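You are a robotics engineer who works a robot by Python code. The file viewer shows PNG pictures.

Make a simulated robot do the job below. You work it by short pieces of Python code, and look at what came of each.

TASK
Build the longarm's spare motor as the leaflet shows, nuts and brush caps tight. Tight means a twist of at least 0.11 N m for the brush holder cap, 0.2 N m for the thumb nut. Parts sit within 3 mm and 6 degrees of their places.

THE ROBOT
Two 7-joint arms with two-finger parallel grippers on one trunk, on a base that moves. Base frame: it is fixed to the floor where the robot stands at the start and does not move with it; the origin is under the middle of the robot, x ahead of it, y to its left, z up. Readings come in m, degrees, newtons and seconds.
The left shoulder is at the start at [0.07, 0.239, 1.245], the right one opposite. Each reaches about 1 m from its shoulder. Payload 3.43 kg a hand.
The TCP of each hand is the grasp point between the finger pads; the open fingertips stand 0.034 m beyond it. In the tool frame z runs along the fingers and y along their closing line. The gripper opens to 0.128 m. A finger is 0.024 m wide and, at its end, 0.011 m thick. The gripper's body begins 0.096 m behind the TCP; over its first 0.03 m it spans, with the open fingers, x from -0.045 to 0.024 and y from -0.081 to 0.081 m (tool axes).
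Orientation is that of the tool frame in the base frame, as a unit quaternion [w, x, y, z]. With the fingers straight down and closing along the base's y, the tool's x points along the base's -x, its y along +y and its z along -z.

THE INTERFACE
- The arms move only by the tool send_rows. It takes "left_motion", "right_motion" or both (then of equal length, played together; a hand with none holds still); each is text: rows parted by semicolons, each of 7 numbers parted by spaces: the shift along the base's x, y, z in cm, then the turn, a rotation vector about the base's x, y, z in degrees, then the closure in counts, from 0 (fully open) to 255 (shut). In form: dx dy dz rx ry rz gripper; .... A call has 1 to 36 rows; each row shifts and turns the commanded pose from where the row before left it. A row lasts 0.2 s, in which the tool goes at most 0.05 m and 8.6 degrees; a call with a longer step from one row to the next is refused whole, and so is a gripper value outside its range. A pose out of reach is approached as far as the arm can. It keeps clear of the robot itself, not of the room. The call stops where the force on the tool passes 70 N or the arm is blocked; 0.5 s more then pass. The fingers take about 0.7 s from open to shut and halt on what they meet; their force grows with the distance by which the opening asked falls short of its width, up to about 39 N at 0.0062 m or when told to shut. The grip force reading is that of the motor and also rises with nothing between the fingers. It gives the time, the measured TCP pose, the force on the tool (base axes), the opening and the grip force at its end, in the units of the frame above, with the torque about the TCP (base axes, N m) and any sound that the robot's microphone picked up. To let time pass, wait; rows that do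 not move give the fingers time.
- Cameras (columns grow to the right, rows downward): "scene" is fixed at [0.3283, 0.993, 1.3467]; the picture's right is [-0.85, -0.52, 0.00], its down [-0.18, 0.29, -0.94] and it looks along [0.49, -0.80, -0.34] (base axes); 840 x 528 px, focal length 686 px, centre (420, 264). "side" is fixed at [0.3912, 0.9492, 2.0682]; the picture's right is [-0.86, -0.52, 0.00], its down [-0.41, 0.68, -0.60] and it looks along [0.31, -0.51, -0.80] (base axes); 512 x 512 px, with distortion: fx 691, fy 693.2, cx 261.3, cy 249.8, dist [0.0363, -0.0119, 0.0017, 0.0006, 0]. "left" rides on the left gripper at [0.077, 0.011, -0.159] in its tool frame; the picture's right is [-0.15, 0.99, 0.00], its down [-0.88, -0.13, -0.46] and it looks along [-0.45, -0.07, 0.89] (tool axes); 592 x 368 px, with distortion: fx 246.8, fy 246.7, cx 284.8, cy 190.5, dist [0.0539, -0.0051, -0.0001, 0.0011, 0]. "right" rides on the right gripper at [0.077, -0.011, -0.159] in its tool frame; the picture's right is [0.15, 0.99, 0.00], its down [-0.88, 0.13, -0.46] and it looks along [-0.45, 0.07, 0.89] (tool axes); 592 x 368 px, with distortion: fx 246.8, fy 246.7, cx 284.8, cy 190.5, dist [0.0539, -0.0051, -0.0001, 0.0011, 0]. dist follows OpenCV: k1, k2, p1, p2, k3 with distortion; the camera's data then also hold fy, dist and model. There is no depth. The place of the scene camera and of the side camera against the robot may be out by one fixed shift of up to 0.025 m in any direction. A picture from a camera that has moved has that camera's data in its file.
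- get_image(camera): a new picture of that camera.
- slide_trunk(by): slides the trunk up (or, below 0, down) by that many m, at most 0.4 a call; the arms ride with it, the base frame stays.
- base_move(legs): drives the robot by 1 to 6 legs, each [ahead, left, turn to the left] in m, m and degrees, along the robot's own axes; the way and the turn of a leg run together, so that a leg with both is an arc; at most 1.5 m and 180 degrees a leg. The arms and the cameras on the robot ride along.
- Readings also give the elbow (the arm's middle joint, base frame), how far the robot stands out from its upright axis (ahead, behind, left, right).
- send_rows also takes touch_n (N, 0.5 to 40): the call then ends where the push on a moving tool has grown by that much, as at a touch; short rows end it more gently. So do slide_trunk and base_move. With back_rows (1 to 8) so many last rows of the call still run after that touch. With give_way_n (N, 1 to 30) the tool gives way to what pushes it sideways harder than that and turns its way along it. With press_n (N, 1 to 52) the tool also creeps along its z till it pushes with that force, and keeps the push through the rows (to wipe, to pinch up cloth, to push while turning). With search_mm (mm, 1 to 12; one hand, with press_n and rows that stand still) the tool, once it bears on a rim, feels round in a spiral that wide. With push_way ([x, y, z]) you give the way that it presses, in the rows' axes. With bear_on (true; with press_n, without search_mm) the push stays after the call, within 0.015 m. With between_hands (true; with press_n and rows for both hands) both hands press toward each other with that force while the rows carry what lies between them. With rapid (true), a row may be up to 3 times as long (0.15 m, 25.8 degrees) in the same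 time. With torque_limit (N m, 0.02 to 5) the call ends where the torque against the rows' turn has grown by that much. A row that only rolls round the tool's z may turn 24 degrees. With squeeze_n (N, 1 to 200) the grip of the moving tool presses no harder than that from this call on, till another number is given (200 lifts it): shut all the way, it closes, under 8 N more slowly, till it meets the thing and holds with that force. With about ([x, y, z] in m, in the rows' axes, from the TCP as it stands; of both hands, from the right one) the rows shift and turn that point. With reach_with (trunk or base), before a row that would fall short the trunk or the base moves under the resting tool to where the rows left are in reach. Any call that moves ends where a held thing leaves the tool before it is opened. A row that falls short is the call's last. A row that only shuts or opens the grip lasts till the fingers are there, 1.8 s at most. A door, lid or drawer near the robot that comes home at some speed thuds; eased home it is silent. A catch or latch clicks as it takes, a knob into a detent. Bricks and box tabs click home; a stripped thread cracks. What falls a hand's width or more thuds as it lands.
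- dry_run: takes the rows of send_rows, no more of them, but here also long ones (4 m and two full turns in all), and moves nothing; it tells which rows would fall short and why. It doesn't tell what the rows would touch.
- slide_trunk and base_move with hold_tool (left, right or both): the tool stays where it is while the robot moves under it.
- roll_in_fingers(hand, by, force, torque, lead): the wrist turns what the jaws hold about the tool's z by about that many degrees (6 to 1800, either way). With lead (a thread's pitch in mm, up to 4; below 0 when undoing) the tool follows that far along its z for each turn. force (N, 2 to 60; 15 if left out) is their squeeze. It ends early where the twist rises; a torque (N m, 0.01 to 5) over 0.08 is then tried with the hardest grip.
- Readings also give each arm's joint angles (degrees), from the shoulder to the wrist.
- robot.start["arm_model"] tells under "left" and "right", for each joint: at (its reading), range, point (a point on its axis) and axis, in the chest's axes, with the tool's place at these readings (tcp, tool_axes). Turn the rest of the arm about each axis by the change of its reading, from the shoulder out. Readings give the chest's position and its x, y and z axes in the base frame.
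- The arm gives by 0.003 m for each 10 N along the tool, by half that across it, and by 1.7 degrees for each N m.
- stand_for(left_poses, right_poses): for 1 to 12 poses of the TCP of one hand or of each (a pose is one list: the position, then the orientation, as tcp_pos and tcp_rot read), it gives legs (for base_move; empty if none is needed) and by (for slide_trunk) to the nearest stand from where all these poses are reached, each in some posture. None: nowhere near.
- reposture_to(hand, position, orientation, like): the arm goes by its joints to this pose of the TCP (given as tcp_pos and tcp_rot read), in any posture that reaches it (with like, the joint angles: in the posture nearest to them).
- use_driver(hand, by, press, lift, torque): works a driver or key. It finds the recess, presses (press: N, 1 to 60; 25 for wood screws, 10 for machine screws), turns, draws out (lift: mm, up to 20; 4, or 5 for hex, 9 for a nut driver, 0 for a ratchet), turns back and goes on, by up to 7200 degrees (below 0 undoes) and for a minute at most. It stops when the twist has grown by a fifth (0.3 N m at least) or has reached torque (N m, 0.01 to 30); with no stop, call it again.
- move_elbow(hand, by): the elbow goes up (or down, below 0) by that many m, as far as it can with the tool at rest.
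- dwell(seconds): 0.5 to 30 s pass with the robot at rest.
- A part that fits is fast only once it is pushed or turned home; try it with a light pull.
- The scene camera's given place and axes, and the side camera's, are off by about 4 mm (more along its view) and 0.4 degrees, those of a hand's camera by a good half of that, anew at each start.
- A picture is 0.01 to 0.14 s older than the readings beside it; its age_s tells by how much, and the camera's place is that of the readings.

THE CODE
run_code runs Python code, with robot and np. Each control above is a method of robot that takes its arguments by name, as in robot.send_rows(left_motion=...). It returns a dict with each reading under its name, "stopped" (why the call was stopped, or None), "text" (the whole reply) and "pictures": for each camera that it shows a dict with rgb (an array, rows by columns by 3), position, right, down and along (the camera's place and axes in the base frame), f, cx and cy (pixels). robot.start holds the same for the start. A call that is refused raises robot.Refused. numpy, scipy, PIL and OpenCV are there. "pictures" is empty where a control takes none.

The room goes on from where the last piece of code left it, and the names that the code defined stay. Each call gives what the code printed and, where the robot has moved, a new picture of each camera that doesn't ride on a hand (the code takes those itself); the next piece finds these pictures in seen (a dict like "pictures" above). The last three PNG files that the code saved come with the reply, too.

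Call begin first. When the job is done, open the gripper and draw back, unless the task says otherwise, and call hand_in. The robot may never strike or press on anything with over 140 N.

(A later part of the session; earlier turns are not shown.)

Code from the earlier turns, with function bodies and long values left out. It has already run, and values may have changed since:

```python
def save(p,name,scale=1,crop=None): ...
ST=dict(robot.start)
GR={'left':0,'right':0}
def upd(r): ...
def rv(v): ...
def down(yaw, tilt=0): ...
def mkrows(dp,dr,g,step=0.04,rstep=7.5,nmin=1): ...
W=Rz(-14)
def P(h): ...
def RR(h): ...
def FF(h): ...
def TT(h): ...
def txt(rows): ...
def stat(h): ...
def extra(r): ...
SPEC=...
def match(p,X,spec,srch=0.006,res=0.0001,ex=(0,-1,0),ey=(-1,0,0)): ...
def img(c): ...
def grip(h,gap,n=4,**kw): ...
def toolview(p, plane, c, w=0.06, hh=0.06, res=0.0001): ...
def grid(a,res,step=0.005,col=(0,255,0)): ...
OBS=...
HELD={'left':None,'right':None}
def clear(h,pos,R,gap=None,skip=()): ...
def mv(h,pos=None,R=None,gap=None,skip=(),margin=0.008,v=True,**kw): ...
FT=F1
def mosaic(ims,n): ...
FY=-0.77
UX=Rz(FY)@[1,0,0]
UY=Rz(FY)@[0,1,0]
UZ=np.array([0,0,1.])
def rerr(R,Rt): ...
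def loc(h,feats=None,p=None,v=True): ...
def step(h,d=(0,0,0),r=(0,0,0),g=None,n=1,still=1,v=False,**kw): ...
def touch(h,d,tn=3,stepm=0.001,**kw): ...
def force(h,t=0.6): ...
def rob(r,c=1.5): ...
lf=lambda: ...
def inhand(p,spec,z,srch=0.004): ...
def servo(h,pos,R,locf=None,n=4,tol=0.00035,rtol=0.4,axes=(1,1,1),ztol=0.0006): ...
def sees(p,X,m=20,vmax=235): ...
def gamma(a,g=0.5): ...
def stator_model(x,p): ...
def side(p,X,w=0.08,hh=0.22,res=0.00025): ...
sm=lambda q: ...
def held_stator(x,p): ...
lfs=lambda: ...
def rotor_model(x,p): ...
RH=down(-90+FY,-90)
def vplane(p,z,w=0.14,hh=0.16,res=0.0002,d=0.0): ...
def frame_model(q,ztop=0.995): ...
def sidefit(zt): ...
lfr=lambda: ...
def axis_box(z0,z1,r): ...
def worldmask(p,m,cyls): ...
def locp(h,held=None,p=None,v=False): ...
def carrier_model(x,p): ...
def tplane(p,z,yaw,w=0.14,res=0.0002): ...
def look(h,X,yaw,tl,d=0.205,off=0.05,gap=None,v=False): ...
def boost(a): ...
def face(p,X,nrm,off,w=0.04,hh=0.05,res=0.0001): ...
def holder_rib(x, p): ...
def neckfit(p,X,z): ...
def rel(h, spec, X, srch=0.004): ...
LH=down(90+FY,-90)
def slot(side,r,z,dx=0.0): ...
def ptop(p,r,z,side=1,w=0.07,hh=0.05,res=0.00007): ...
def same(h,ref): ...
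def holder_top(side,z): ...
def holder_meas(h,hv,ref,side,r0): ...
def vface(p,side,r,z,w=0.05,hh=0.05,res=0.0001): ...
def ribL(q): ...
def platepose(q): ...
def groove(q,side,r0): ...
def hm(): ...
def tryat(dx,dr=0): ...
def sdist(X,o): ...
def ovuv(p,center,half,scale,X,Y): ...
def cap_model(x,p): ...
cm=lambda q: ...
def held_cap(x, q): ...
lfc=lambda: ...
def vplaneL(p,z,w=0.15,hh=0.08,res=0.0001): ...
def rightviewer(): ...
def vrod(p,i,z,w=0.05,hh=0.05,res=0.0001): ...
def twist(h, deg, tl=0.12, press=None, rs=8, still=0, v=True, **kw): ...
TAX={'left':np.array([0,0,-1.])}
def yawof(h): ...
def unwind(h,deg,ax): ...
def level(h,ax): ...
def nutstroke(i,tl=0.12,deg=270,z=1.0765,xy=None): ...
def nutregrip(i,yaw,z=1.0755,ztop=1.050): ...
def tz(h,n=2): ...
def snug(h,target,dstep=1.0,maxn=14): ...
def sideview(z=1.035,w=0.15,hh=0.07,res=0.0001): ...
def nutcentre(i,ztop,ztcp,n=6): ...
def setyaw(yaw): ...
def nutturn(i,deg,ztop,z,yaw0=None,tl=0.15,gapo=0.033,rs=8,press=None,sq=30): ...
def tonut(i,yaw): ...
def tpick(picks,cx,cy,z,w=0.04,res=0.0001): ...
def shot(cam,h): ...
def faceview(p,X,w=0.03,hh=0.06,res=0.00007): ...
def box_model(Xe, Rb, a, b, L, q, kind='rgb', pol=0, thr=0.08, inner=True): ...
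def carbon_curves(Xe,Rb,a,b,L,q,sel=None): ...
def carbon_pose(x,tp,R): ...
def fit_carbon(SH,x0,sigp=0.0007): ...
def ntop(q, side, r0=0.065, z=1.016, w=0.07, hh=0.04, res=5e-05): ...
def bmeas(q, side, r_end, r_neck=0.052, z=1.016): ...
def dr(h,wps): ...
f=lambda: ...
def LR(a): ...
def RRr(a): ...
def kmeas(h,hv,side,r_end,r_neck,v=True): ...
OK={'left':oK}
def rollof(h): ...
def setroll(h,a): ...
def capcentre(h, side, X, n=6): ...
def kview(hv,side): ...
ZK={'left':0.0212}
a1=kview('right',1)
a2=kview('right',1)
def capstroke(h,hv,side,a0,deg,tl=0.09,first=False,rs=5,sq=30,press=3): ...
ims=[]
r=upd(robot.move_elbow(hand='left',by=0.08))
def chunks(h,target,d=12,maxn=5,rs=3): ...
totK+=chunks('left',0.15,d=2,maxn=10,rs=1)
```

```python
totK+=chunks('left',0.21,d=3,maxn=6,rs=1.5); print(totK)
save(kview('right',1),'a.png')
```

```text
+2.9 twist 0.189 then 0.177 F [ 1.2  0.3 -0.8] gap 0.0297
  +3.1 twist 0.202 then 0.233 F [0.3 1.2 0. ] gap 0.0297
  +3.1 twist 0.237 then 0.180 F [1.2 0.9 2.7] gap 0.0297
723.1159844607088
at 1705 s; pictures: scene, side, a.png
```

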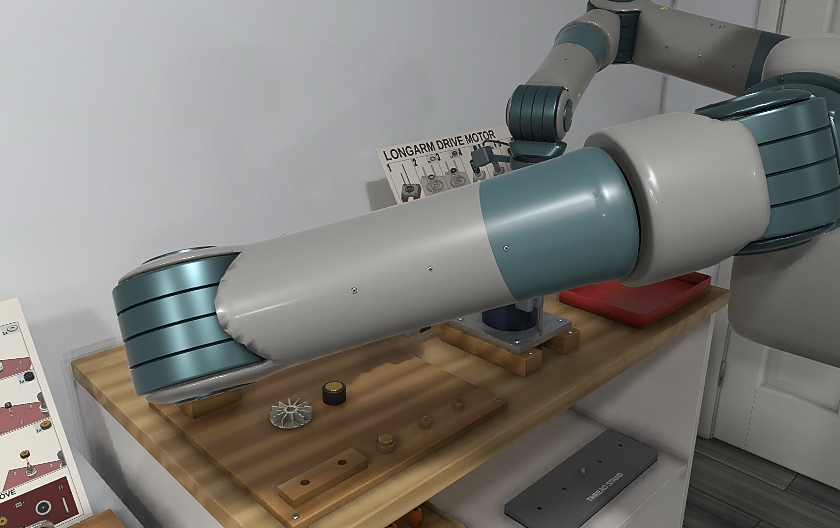

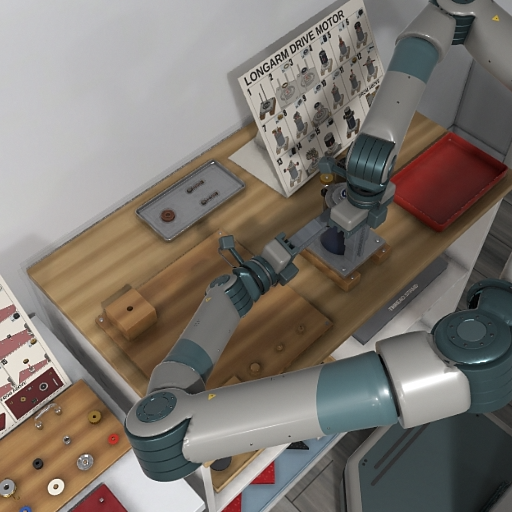

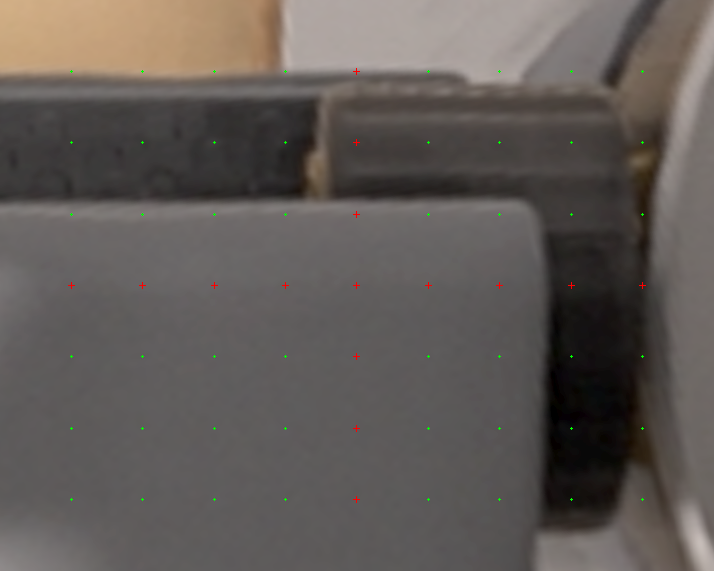

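```python
grip('left',0.042,n=4); step('left',UY*0.04,n=4,still=1)
OBS['neckL']=('c',*slot(1,0.050,0)[:2],0.021,1.032)
q=img('right'); a1=grid(gamma(ntop(q,1,r0=0.055,w=0.05,hh=0.045,res=0.00007),0.7),0.00007,0.005)
pl=img('left'); a2=grid(gamma(vface(pl,1,0.064,1.016,0.06,0.045,0.00007),0.7),0.00007,0.005)
save(a1,'a.png'); save(a2,'b.png')
mv('left',slot(1,0.18,1.07),LH,v=False)
mv('left',[0.69,0.56,1.14],down(90,-50),v=False)
mv('left',[0.76,0.80,1.20],down(90),v=True)
mv('right',[0.603,0.326,1.15],down(-180),v=False)
mv('right',[0.66,0.45,1.12],down(-120),gap=0.042,v=False)
K1=FT['cap1'].copy()
print(dr('right',[([0.715,0.57,1.0],down(-90)),([K1[0],K1[1],0.913],down(-90))]))
```

```text
left t 1713.3 pos [0.7586 0.799  1.2005] z [ 0.002 -0.007 -1.   ] y [-1.    -0.006 -0.002] F [-0.7  0.1 -0.2] T [0.01 0.   0.01] gap 0.0418 gf 0.1 stop None
right hand would fall short: row 2 (row 2: joint 2 at its end (1 is at the shoulder); short by 0.084 m and 1.0 degrees; no clear posture reaches the last pose from here; it does with the base 0.071 m ahead and 0.071 to the left; it does with the tool turned by [15.0, -4.0, 0.0] degrees about the base axes; with reach_with the robot looks for a place from which the rows are in reach)
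at 1717 s; pictures: scene, side, a.png, b.png
```

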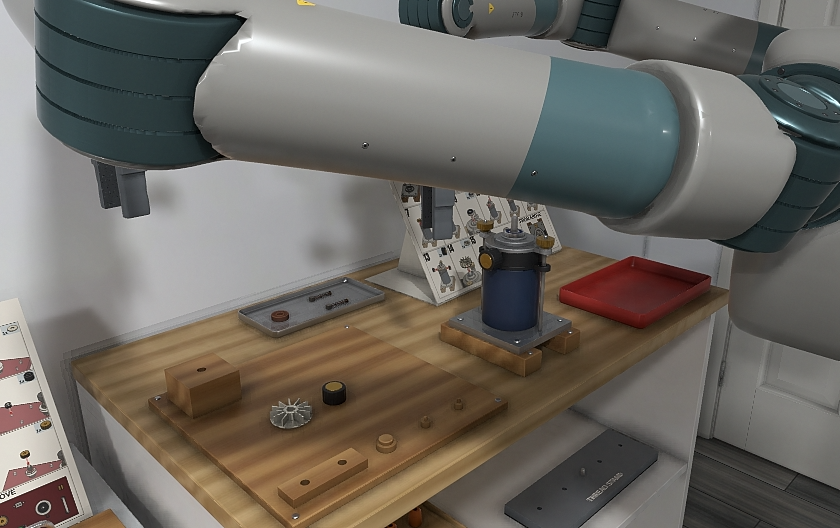

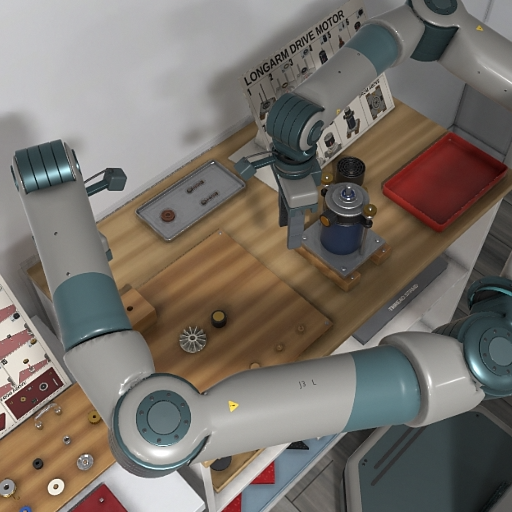

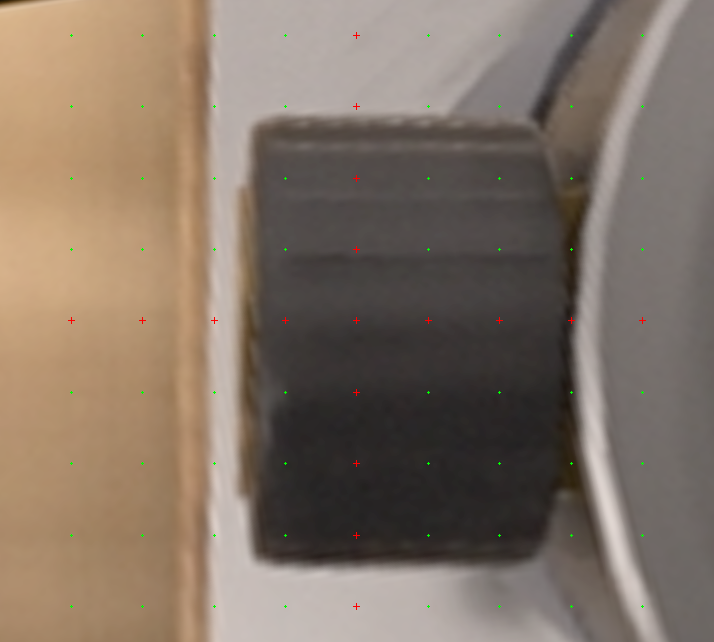

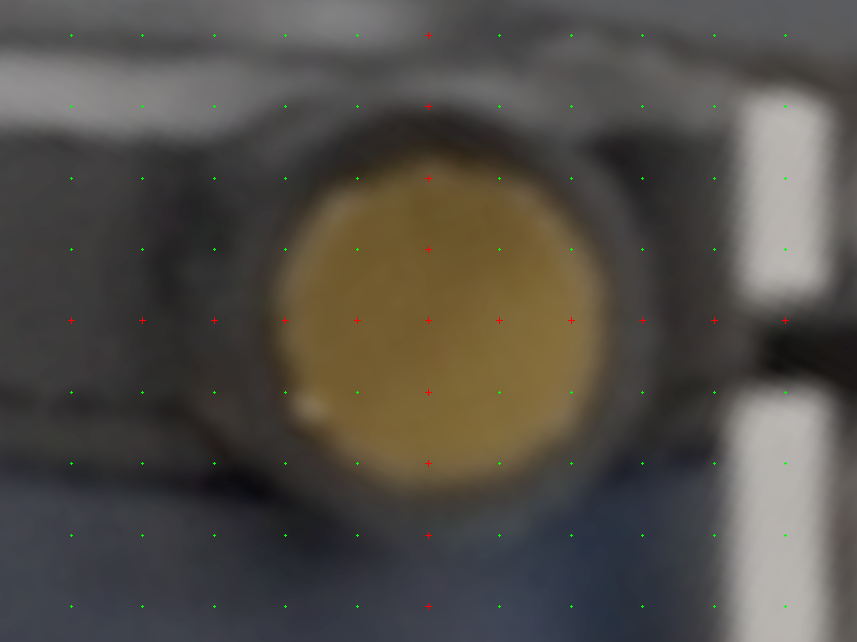

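```python
mv('left',[0.74,0.76,1.21],down(90),v=False)
r=upd(robot.base_move(legs=[[-0.004,0.0,0],[0,0.115,0]])); extra(r); bp=ST['robot x, y, heading']; print(bp,W.T@np.array([bp[0],bp[1],0]),r['stopped'])
mv('right',[0.715,0.575,1.02],down(-90),v=False)
mv('right',[K1[0],K1[1],0.94],down(-90),gap=0.042)
p=loc('right'); print(W.T@np.array(ST['right_elbow']))
step('right',np.array([K1[0],K1[1],0.9135])-p['tp'],n=4,still=2)
p=servo('right',[K1[0],K1[1],0.913],down(-90),n=6,tol=0.0003,ztol=0.001)
zK=p['tp'][2]-K1[2]; o=inhand(p,SPEC['cap'],zK)
grip('right',0,n=6,squeeze_n=30); stat('right')
p=loc('right'); zK=p['tp'][2]-K1[2]; o=inhand(p,SPEC['cap'],zK)
step('right',[0,0,0.005],n=3); step('right',[0,0,0.04],n=2); stat('right')
FT.pop('cap1'); OBS.pop('cap1')
p=img('right'); OK['right']=inhand(p,SPEC['cap'],zK); ZK['right']=zK
save(grid(gamma(toolview(p,'z',[0,0,zK],0.06,0.05,0.0001),0.7),0.0001,0.005),'a.png')
```

```text
[0.2728, 0.3345, -14.1] [0.1838 0.3906 0.    ] None
right t 1723.7 pos [0.7205 0.5804 0.9393] z [-0.003 -0.    -1.   ] y [ 1.     0.001 -0.003] F [-0.4  0.2  0.5] T [ 0.01 -0.05  0.01] gap 0.0417 gf 0.0 stop None
loc ['cap1', 'fan'] corr [-0.4  0.4  1.1] tp [0.72   0.5807 0.9399] res 0.23
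[0.6717 0.2486 1.2334]
 servo 0 err mm [ 1.67 -0.   -1.17] deg [-0.09 -0.16 -0.02]
 servo 1 err mm [-0.12  0.03  0.44] deg [-0.09 -0.14 -0.01]
in hand [ 0.1  -0.   20.14] 0.96
right t 1727.8 pos [0.7193 0.5802 0.9113] z [-0.     0.003 -1.   ] y [ 1.     0.003 -0.   ] F [-0.2 -0.   0.8] T [-0.02 -0.01  0.01] gap 0.0303 gf 26.9 stop None
loc ['cap1', 'fan'] corr [0.6 0.5 1.7] tp [0.7195 0.5809 0.9131] res 0.21
in hand [ 0.2   0.1  20.69] 0.96
right t 1729.9 pos [0.7185 0.5808 0.9572] z [ 0.001  0.002 -1.   ] y [1.    0.003 0.001] F [-0.1 -0.1  0.2] T [-0.02 -0.03  0.01] gap 0.0303 gf 26.5 stop None
in hand [ 0.3   0.3  20.69] 0.95
at 1730 s; pictures: scene, side, a.png
```

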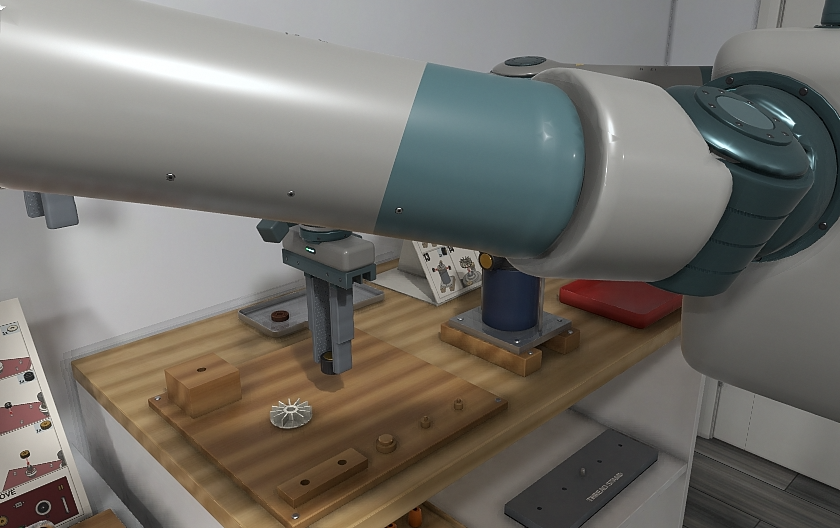

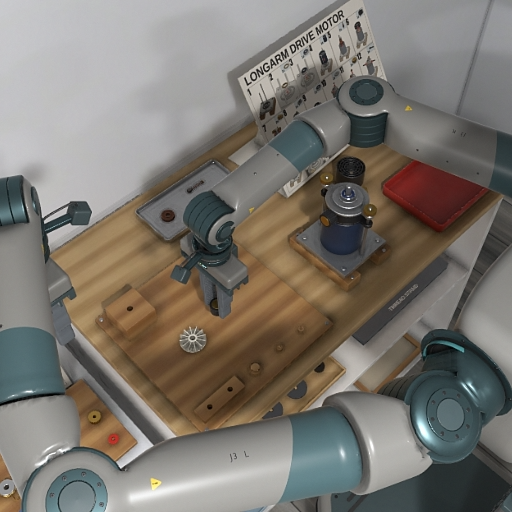

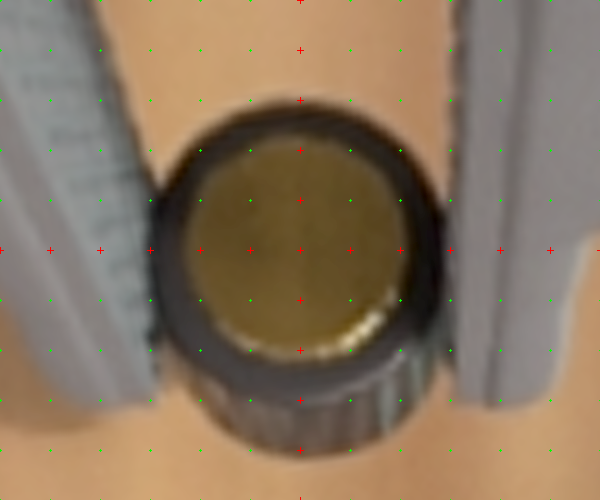

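```python
HELD['right']=np.array([[0.0155*np.cos(a),0.0155*np.sin(a),z] for a in np.linspace(0,2*np.pi,12,endpoint=False) for z in(0.025,0.042)])
mv('right',[0.68,0.56,1.16],down(-90),v=False)
r=upd(robot.base_move(legs=[[0,-0.111,0]])); extra(r); bp=ST['robot x, y, heading']; print(bp,W.T@np.array([bp[0],bp[1],0]),r['stopped'])
mv('right',[0.66,0.12,1.16],down(-90,-10),v=False)
mv('right',[0.672,0.08,1.12],down(-90,-55),v=False)
mv('right',slot(-1,0.18,1.06),RH)
mv('left',[0.68,0.55,1.18],down(130),gap=0.01,v=False)
mv('left',[0.61,0.36,1.17],down(180),v=False)
mv('left',[0.602,0.212,1.15],down(180),v=False)
mv('left',[0.602,0.212,0.995],down(180+FY))
print(ST['right_joint angles'],W.T@np.array(ST['right_elbow']))
mv('right',slot(-1,0.15,1.04),RRr(-45),v=False); print(ST['right_joint angles'],W.T@np.array(ST['right_elbow']))
```

```text
[0.244, 0.228, -14.1] [0.1816 0.2803 0.    ] None
right t 1740.8 pos [0.6703 0.0899 1.06  ] z [ 0.013  1.    -0.001] y [ 1.    -0.013 -0.003] F [-0.3 -0.4 -0.3] T [-0.05 -0.02 -0.02] gap 0.0303 gf 26.9 stop None
left t 1748.9 pos [0.6014 0.2107 0.9924] z [ 0.002 -0.002 -1.   ] y [-0.016 -1.     0.002] F [-0.4 -1.  -0.6] T [ 0.05  0.03 -0.02] gap 0.0098 gf 0.0 stop None
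[40.7, 67.0, -57.4, 112.5, -16.4, 48.1, -97.8] [ 0.3907 -0.343   1.1142]
[31.4, 60.0, -46.3, 113.1, -27.9, 46.6, -134.4] [ 0.3968 -0.3183  1.0588]
at 1751 s; pictures: scene, side
```

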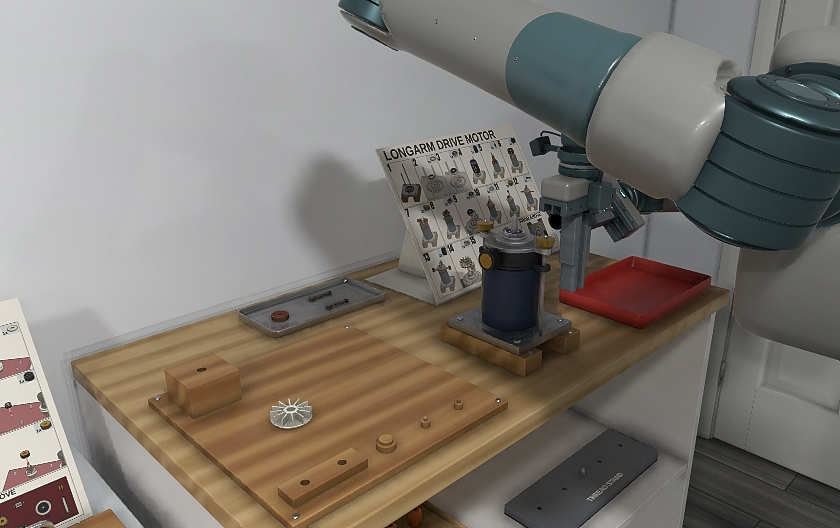

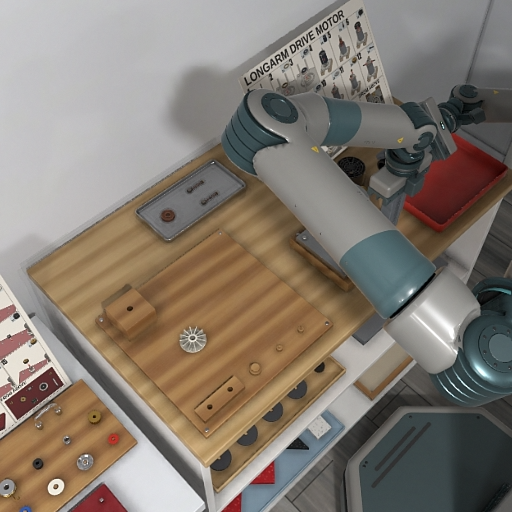

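```python
mv('right',slot(-1,0.12,1.016),RRr(-70)); print(ST['right_joint angles'],W.T@np.array(ST['right_elbow']))
d,q,pr=kmeas('right','left',-1,0.078,0.054)
save(grid(gamma(ntop(q,-1,r0=0.07,w=0.075,hh=0.045,res=0.00007),0.7),0.00007,0.005),'a.png')
save(grid(gamma(vface(pr,-1,0.054,1.016,0.07,0.05,0.00007),0.6),0.00007,0.005),'b.png'); print(pr['position'],pr['tp'])
```

```text
right t 1752.7 pos [0.6715 0.1493 1.0154] z [0.016 1.    0.001] y [ 0.336 -0.006  0.942] F [-0.8  0.6  0.3] T [0.02 0.01 0.06] gap 0.0303 gf 26.6 stop None
[27.3, 54.1, -42.9, 112.4, -36.0, 46.4, -156.0] [ 0.397  -0.2922  1.0159]
neck dx -1.22 R 10.33 cap dx 0.04 R 15.57 | holder z 1.0146 hw 10.07 cap z 1.0154 | move x,z mm [-1.27 -0.81] rot [ 0.01  0.02 -0.06] z axis [0.0153 0.9999 0.0007]
[ 0.595  -0.0068  1.0281] [0.6714 0.1495 1.015 ]
at 1753 s; pictures: scene, side, a.png, b.png
```

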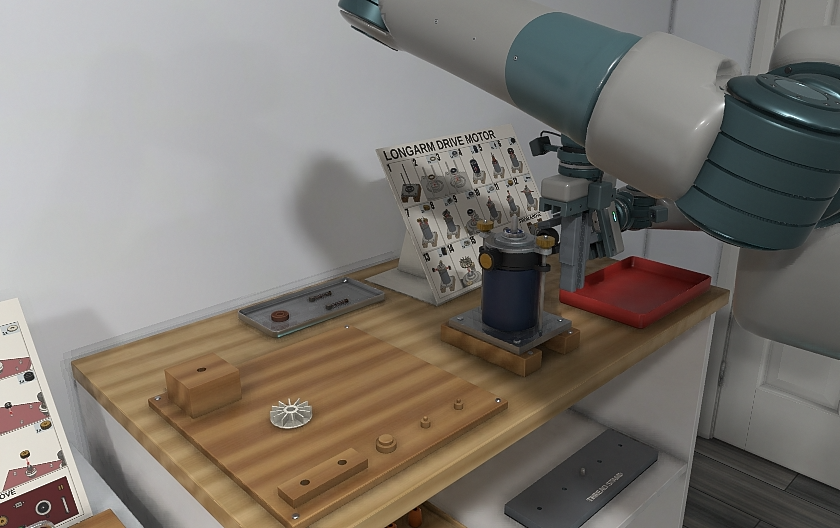

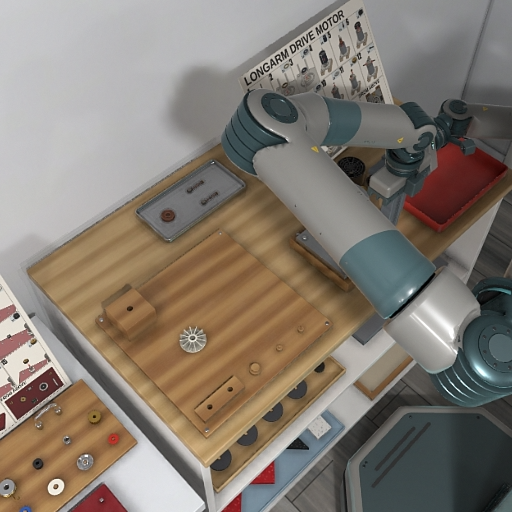

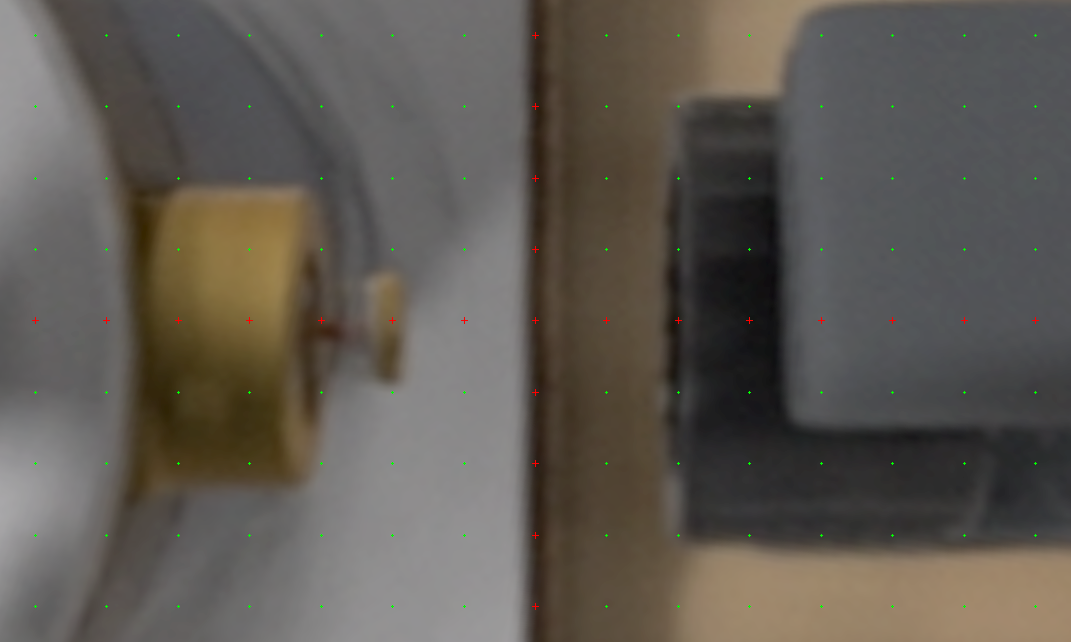

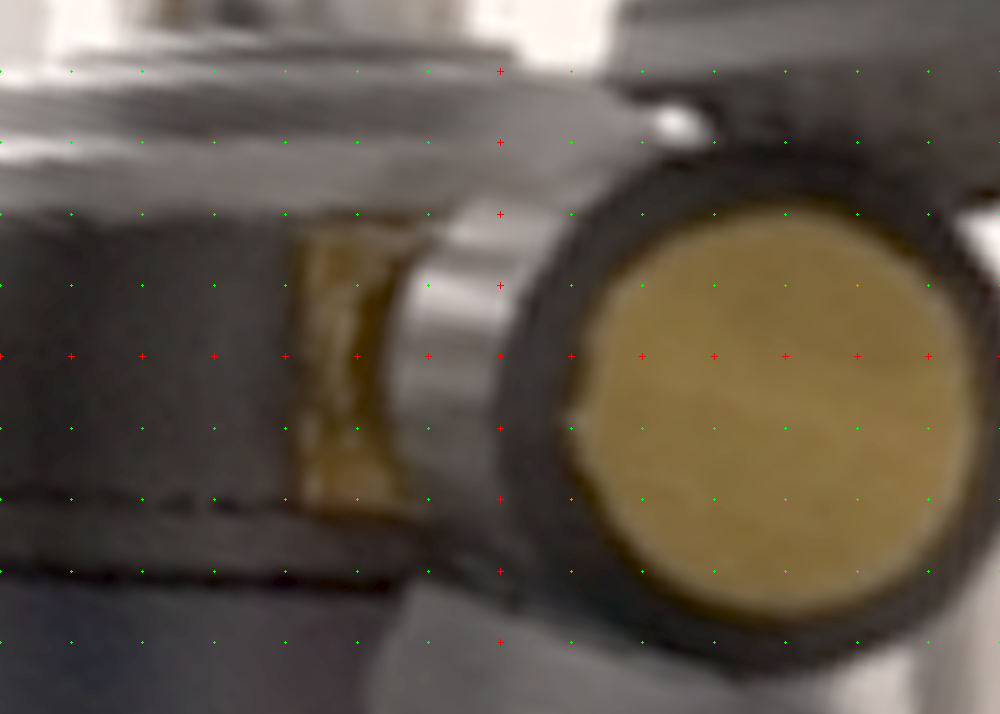

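```python
step('right',UX*d[0]*0.8+UZ*d[1]*0.8,still=2)
for k in range(4):
    d,q,pr=kmeas('right','left',-1,0.079,0.054)
    if np.abs(d).max()<0.0004: break
    step('right',(UX*d[0]+UZ*d[1])*0.7,still=2)
step('right',UY*0.022+(UX*d[0]+UZ*d[1])*0.7,n=8,still=2)
q=img('left'); a1=grid(gamma(ntop(q,-1,r0=0.06,w=0.06,hh=0.04,res=0.00007),0.7),0.00007,0.005); print(force('right'))
touch('right',UY*0.014,5,0.0005); print(force('right'))
q=img('left'); a2=grid(gamma(ntop(q,-1,r0=0.06,w=0.06,hh=0.04,res=0.00007),0.7),0.00007,0.005)
save(mosaic([a1,a2],2),'a.png')
```

```text
neck dx -1.11 R 10.30 cap dx -1.87 R 15.58 | holder z 1.0160 hw 10.27 cap z 1.0168 | move x,z mm [ 0.77 -0.78] rot [-0.05  0.01 -0.07] z axis [0.0151 0.9999 0.0019]
neck dx -1.09 R 10.31 cap dx -0.60 R 15.45 | holder z 1.0147 hw 10.14 cap z 1.0146 | move x,z mm [-0.49  0.13] rot [-0.01  0.01 -0.02] z axis [0.0159 0.9999 0.0011]
neck dx -1.08 R 10.33 cap dx -0.70 R 15.47 | holder z 1.0147 hw 10.10 cap z 1.0147 | move x,z mm [-0.37  0.07] rot [-0.01  0.01 -0.03] z axis [0.0158 0.9999 0.0012]
(array([ 0.3395, -0.1215,  0.    ]), array([-0.0024,  0.0097, -0.02  ]))
   >> stopped in row 24 (right hand): the force on the tool changed by as much as was asked; the commanded pose now lies on the row's line, as far along as the tool got
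right t 1762.7 pos [0.6702 0.1797 1.0163] z [0.017 1.    0.004] y [ 0.336 -0.009  0.942] F [ 0.6 -1.7  0.5] T [-0.03  0.    0.02] gap 0.0303 gf 26.8 stop stopped in row 24 (right hand): the force on the tool changed by as much as was asked; the commanded pose now lies on the row's line, as far along as the tool got
(array([ 1.0902, -1.8925,  0.4   ]), array([-0.0412,  0.    , -0.06  ]))
at 1763 s; pictures: scene, side, a.png
```

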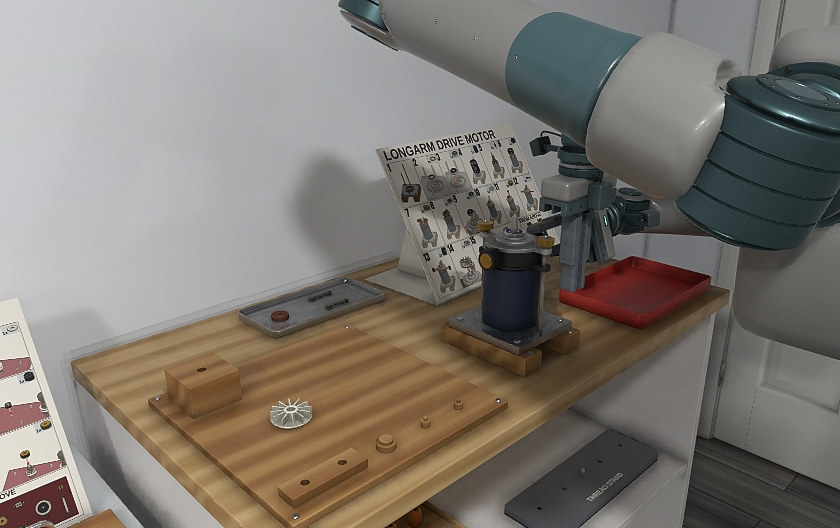

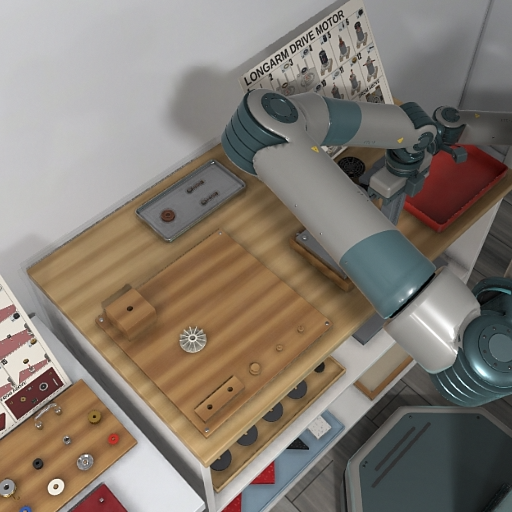

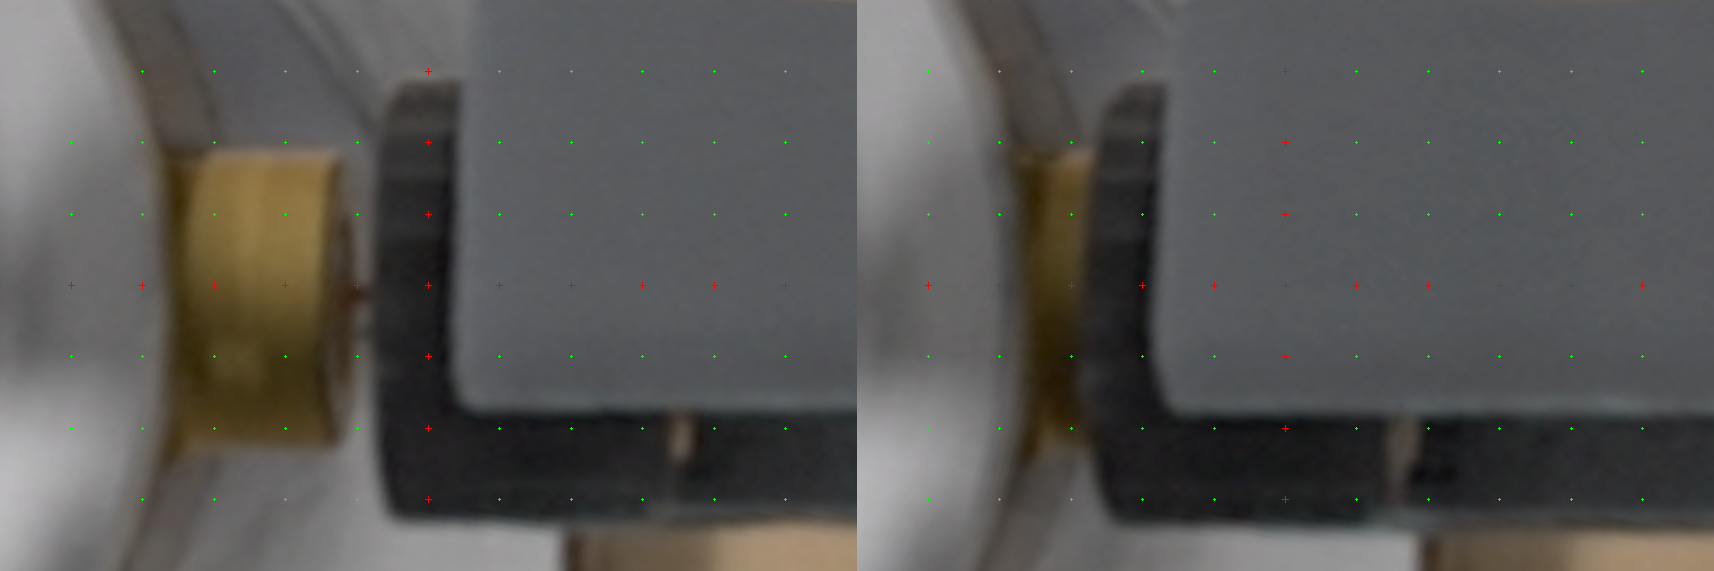

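```python
print(robot.dry_run(right_motion=txt(mkrows(np.zeros(3),TAX['right']*175,GR['right'])))['text'])
for a in(0,45,90,120): print(a,sorted([(round(v,4),k) for k,v in clear('right',P('right')+UY*0.004,RRr(a),0.04,('neckR','stator')).items()])[:3])
a,r=twist('right',175,tl=0.09,press=4,rs=5); totR=a; print(rollof('right'),ST['right_joint angles'],ST['right_elbow'])
a1=kview('left',-1)
p0=P('right'); step('right',-UY*0.0024,n=4,still=2); print(force('right'),P('right')-p0)
a2=kview('left',-1); save(mosaic([a1,a2],2),'a.png')
```

```text
every row is in reach
0 [(0.0119, 'boss'), (0.0202, 'otherhand'), (0.0239, 'comm')]
45 [(0.012, 'boss'), (0.0212, 'otherhand'), (0.024, 'comm')]
90 [(0.0119, 'boss'), (0.0239, 'comm'), (0.0269, 'brg2')]
120 [(0.0119, 'boss'), (0.0239, 'comm'), (0.0265, 'otherhand')]
 turned 174.5 adv mm 1.55 pos [0.6701 0.1813 1.0157] F [-1.  -3.   2.4] Tz -0.003 gap 0.0303 q7 -13.2
104.16646922438227 [58.9, 58.9, -87.2, 113.9, -1.9, 34.4, -13.2] [0.3796, -0.416, 1.1199]
(array([0.2188, 0.776 , 2.3   ]), array([ 0.1649, -0.0001, -0.03  ])) [-0.0004 -0.0005  0.    ]
at 1773 s; pictures: scene, side, a.png
```

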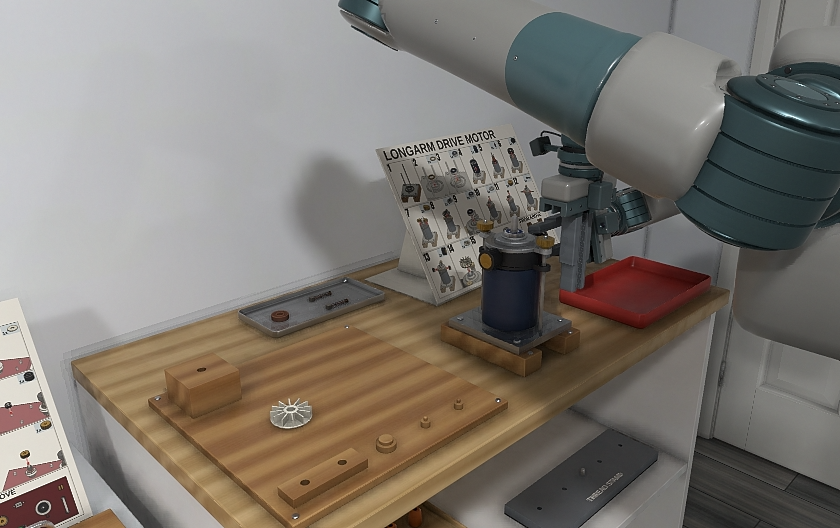

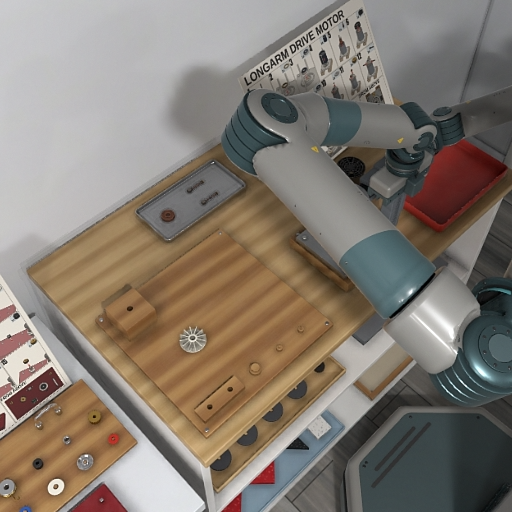

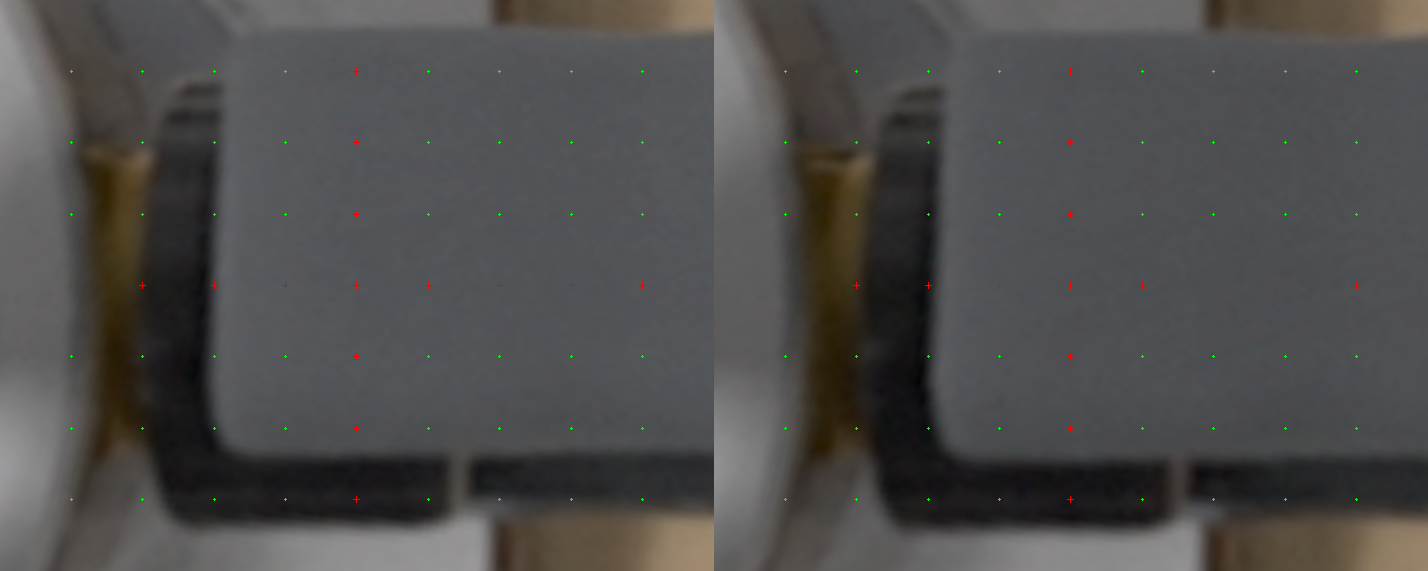

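```python
step('right',-UY*0.0016,n=4,still=2); F,T=force('right'); print(F,T)
a2=kview('left',-1); save(a2,'a.png')
step('right',UY*0.0025,n=3,still=1); print(force('right'))
```

```text
[0.148  3.9532 3.3   ] [ 0.1382 -0.0583  0.    ]
(array([ 0.8246, -0.0005,  0.5   ]), array([ 0.0631, -0.0049, -0.04  ]))
at 1776 s; pictures: scene, side, a.png
```

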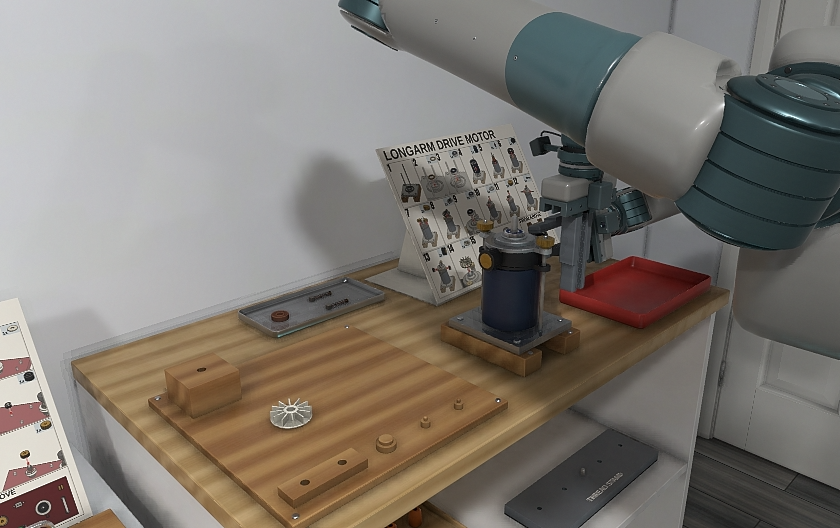

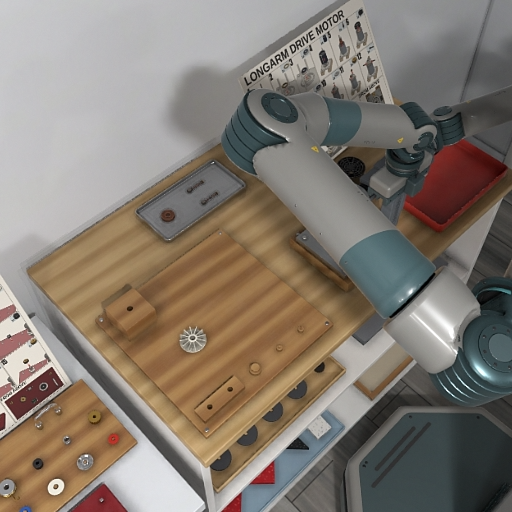

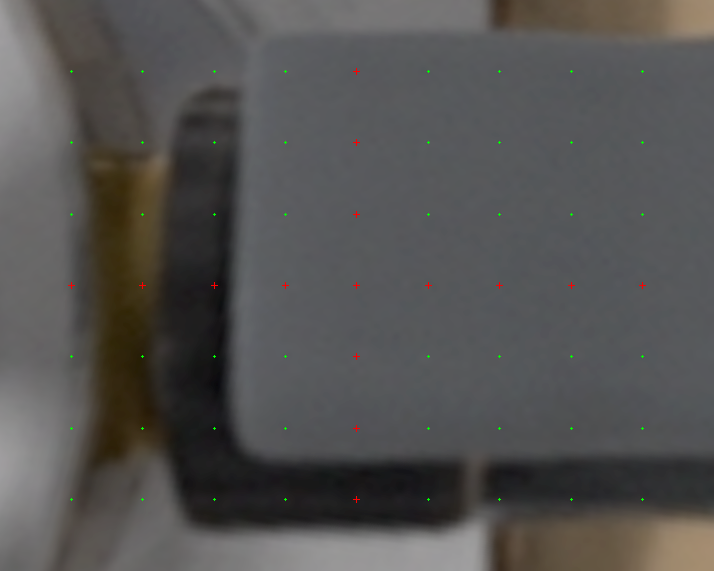

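```python
def rof(h,side): return float((P(h)-slot(side,0,1.016))@UY*side)
rface=rof('right',-1)-0.0207; print(rface,rof('right',-1))
def capstroke(h,hv,side,a0,deg,rface,tl=0.09,rs=5,sq=30,press=3):
    grip(h,0.040,n=3); setroll(h,a0)
    step(h,UY*side*(rface+0.021-rof(h,side)),still=1); ZK[h]=rof(h,side)-rface
    capcentre(h,side,None)
    grip(h,0,n=5,squeeze_n=sq)
    a,r=twist(h,deg,tl=tl,press=press,rs=rs); print('   elbow z %.3f'%ST[h+'_elbow'][2])
    return a,r,kview(hv,side)
ims=[]; HELD['right']=None
for k in range(4):
    a,r,im=capstroke('right','left',-1,-30,150,rface); totR+=a; rface-=a/360*0.0015; ims.append(im)
    if r['stopped']: break
print(totR); save(mosaic(ims,2) if len(ims)%2==0 else mosaic(ims,len(ims)),'a.png')
```

```text
0.06761613223303711 0.08831613223303711
  centre 0 [ 0.25 -0.   -0.43] [ 0.14 -0.07  0.03] 0.97
  centre 2 [ 0.15 -0.   -0.26] [ 0.14 -0.05 -0.02] 0.97
 turned 149.6 adv mm 0.59 pos [0.672  0.1793 1.0148] F [-0.  -2.8  3.2] Tz -0.002 gap 0.03 q7 2.9
   elbow z 1.119
  centre 0 [ 0.26 -0.    0.15] [ 0.07 -0.02  0.01] 0.97
 turned 149.6 adv mm 1.36 pos [0.6719 0.182  1.016 ] F [-0.6 -3.   2.9] Tz -0.054 gap 0.03 q7 6.6
   elbow z 1.107
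  centre 0 [ 0.35 -0.    0.2 ] [0.15 0.03 0.01] 0.97
 turned 149.7 adv mm 1.65 pos [0.6709 0.1831 1.0159] F [-1.  -2.6  2.1] Tz -0.026 gap 0.0299 q7 10.5
   elbow z 1.094
  centre 0 [ 0.24 -0.   -0.21] [0.06 0.05 0.01] 0.97
   >> stopped in row 18 (right hand): the torque grew by the amount asked; the commanded pose is now the measured one
 turned 81.9 adv mm 0.58 pos [0.67   0.1818 1.0161] F [-0.8 -2.2  0.2] Tz 0.010 gap 0.0298 q7 -40.0
   elbow z 1.042
705.3627890047732
at 1832 s; pictures: scene, side, a.png
```

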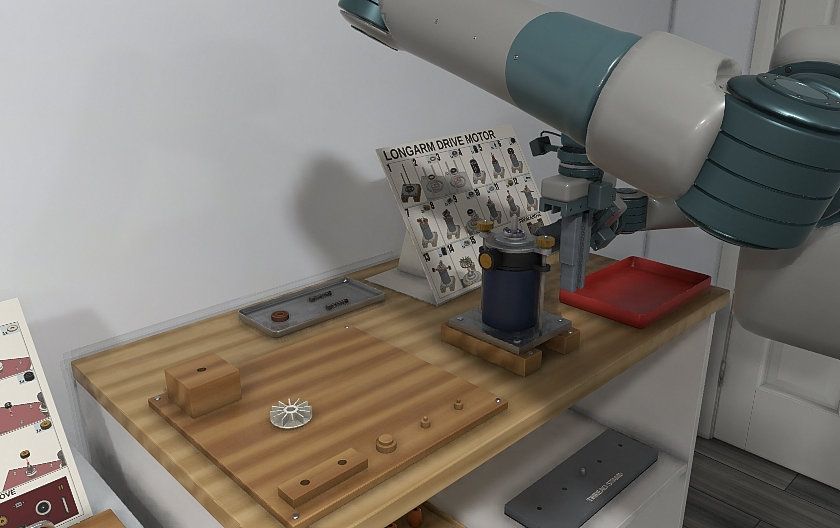

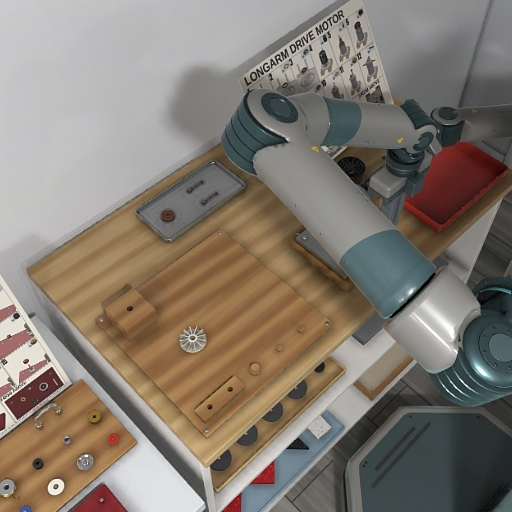

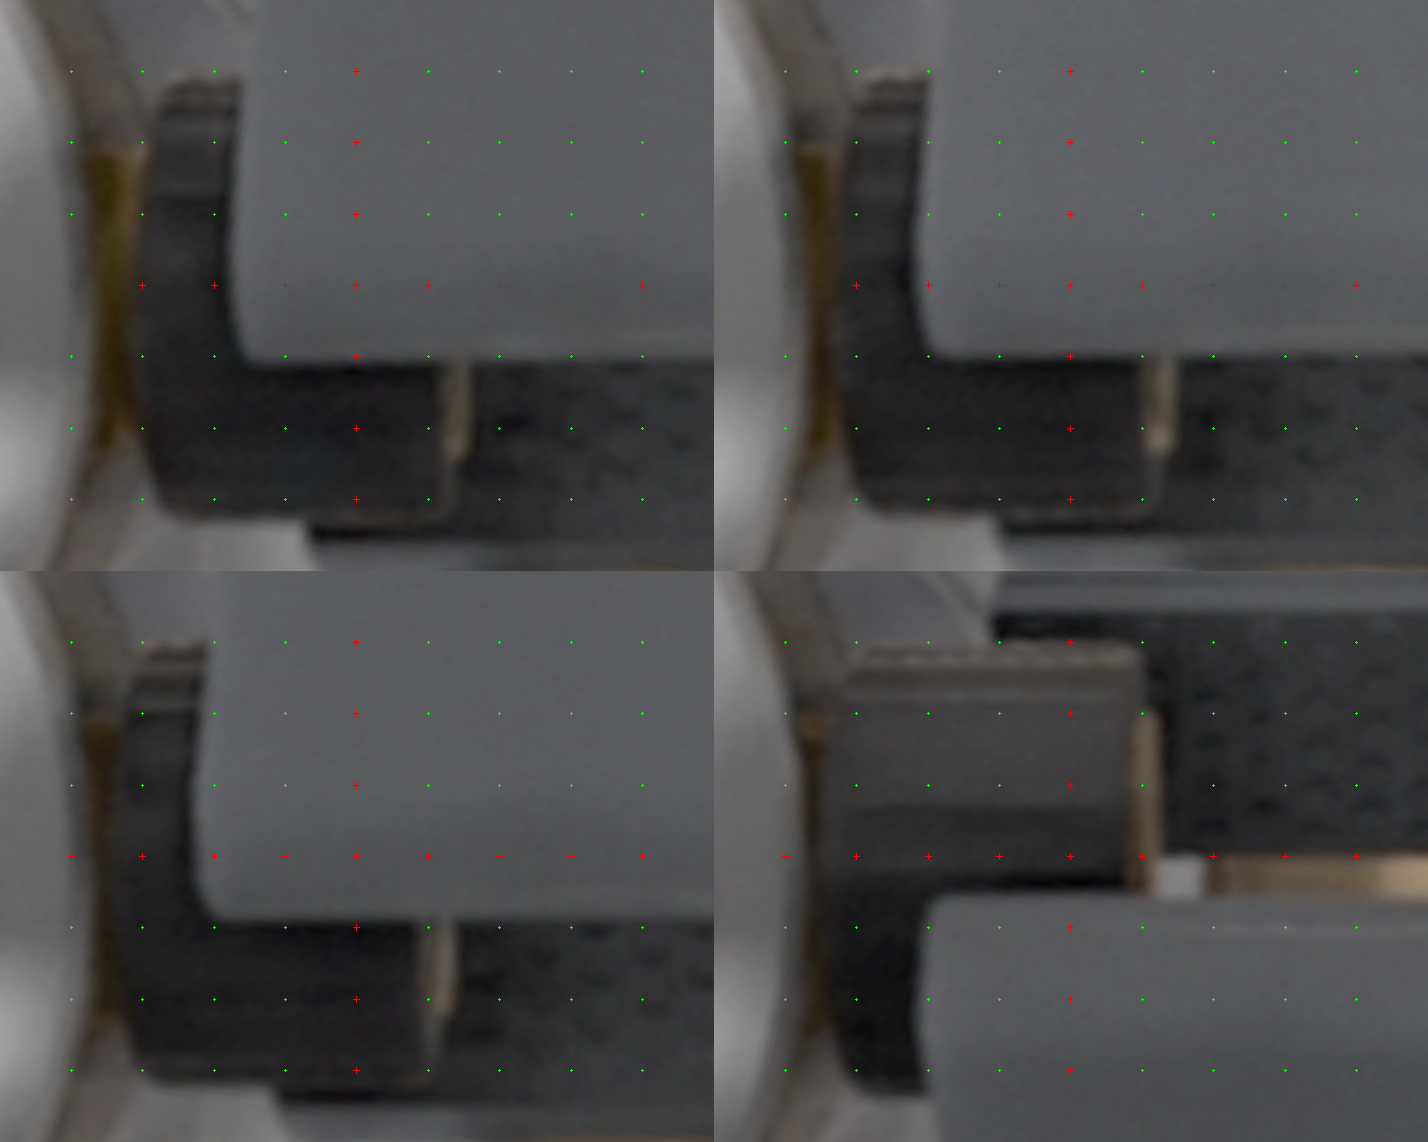

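```python
totR+=chunks('right',0.21,d=2.5,maxn=9,rs=1.25); print(totR)
save(kview('left',-1),'a.png')
```

```text
+2.2 twist 0.010 then 0.019 F [ 0.2 -0.8 -0.1] gap 0.0298
  +2.1 twist 0.172 then 0.146 F [ 0.7 -1.1 -0.3] gap 0.0298
  +2.2 twist 0.165 then 0.163 F [ 1.5 -1.3 -0.3] gap 0.0298
  +2.3 twist 0.177 then 0.204 F [-1.3 -2.   1.2] gap 0.0298
  +2.3 twist 0.216 then 0.221 F [ 1.1 -0.   0.8] gap 0.0298
716.3676572255733
at 1838 s; pictures: scene, side, a.png
```

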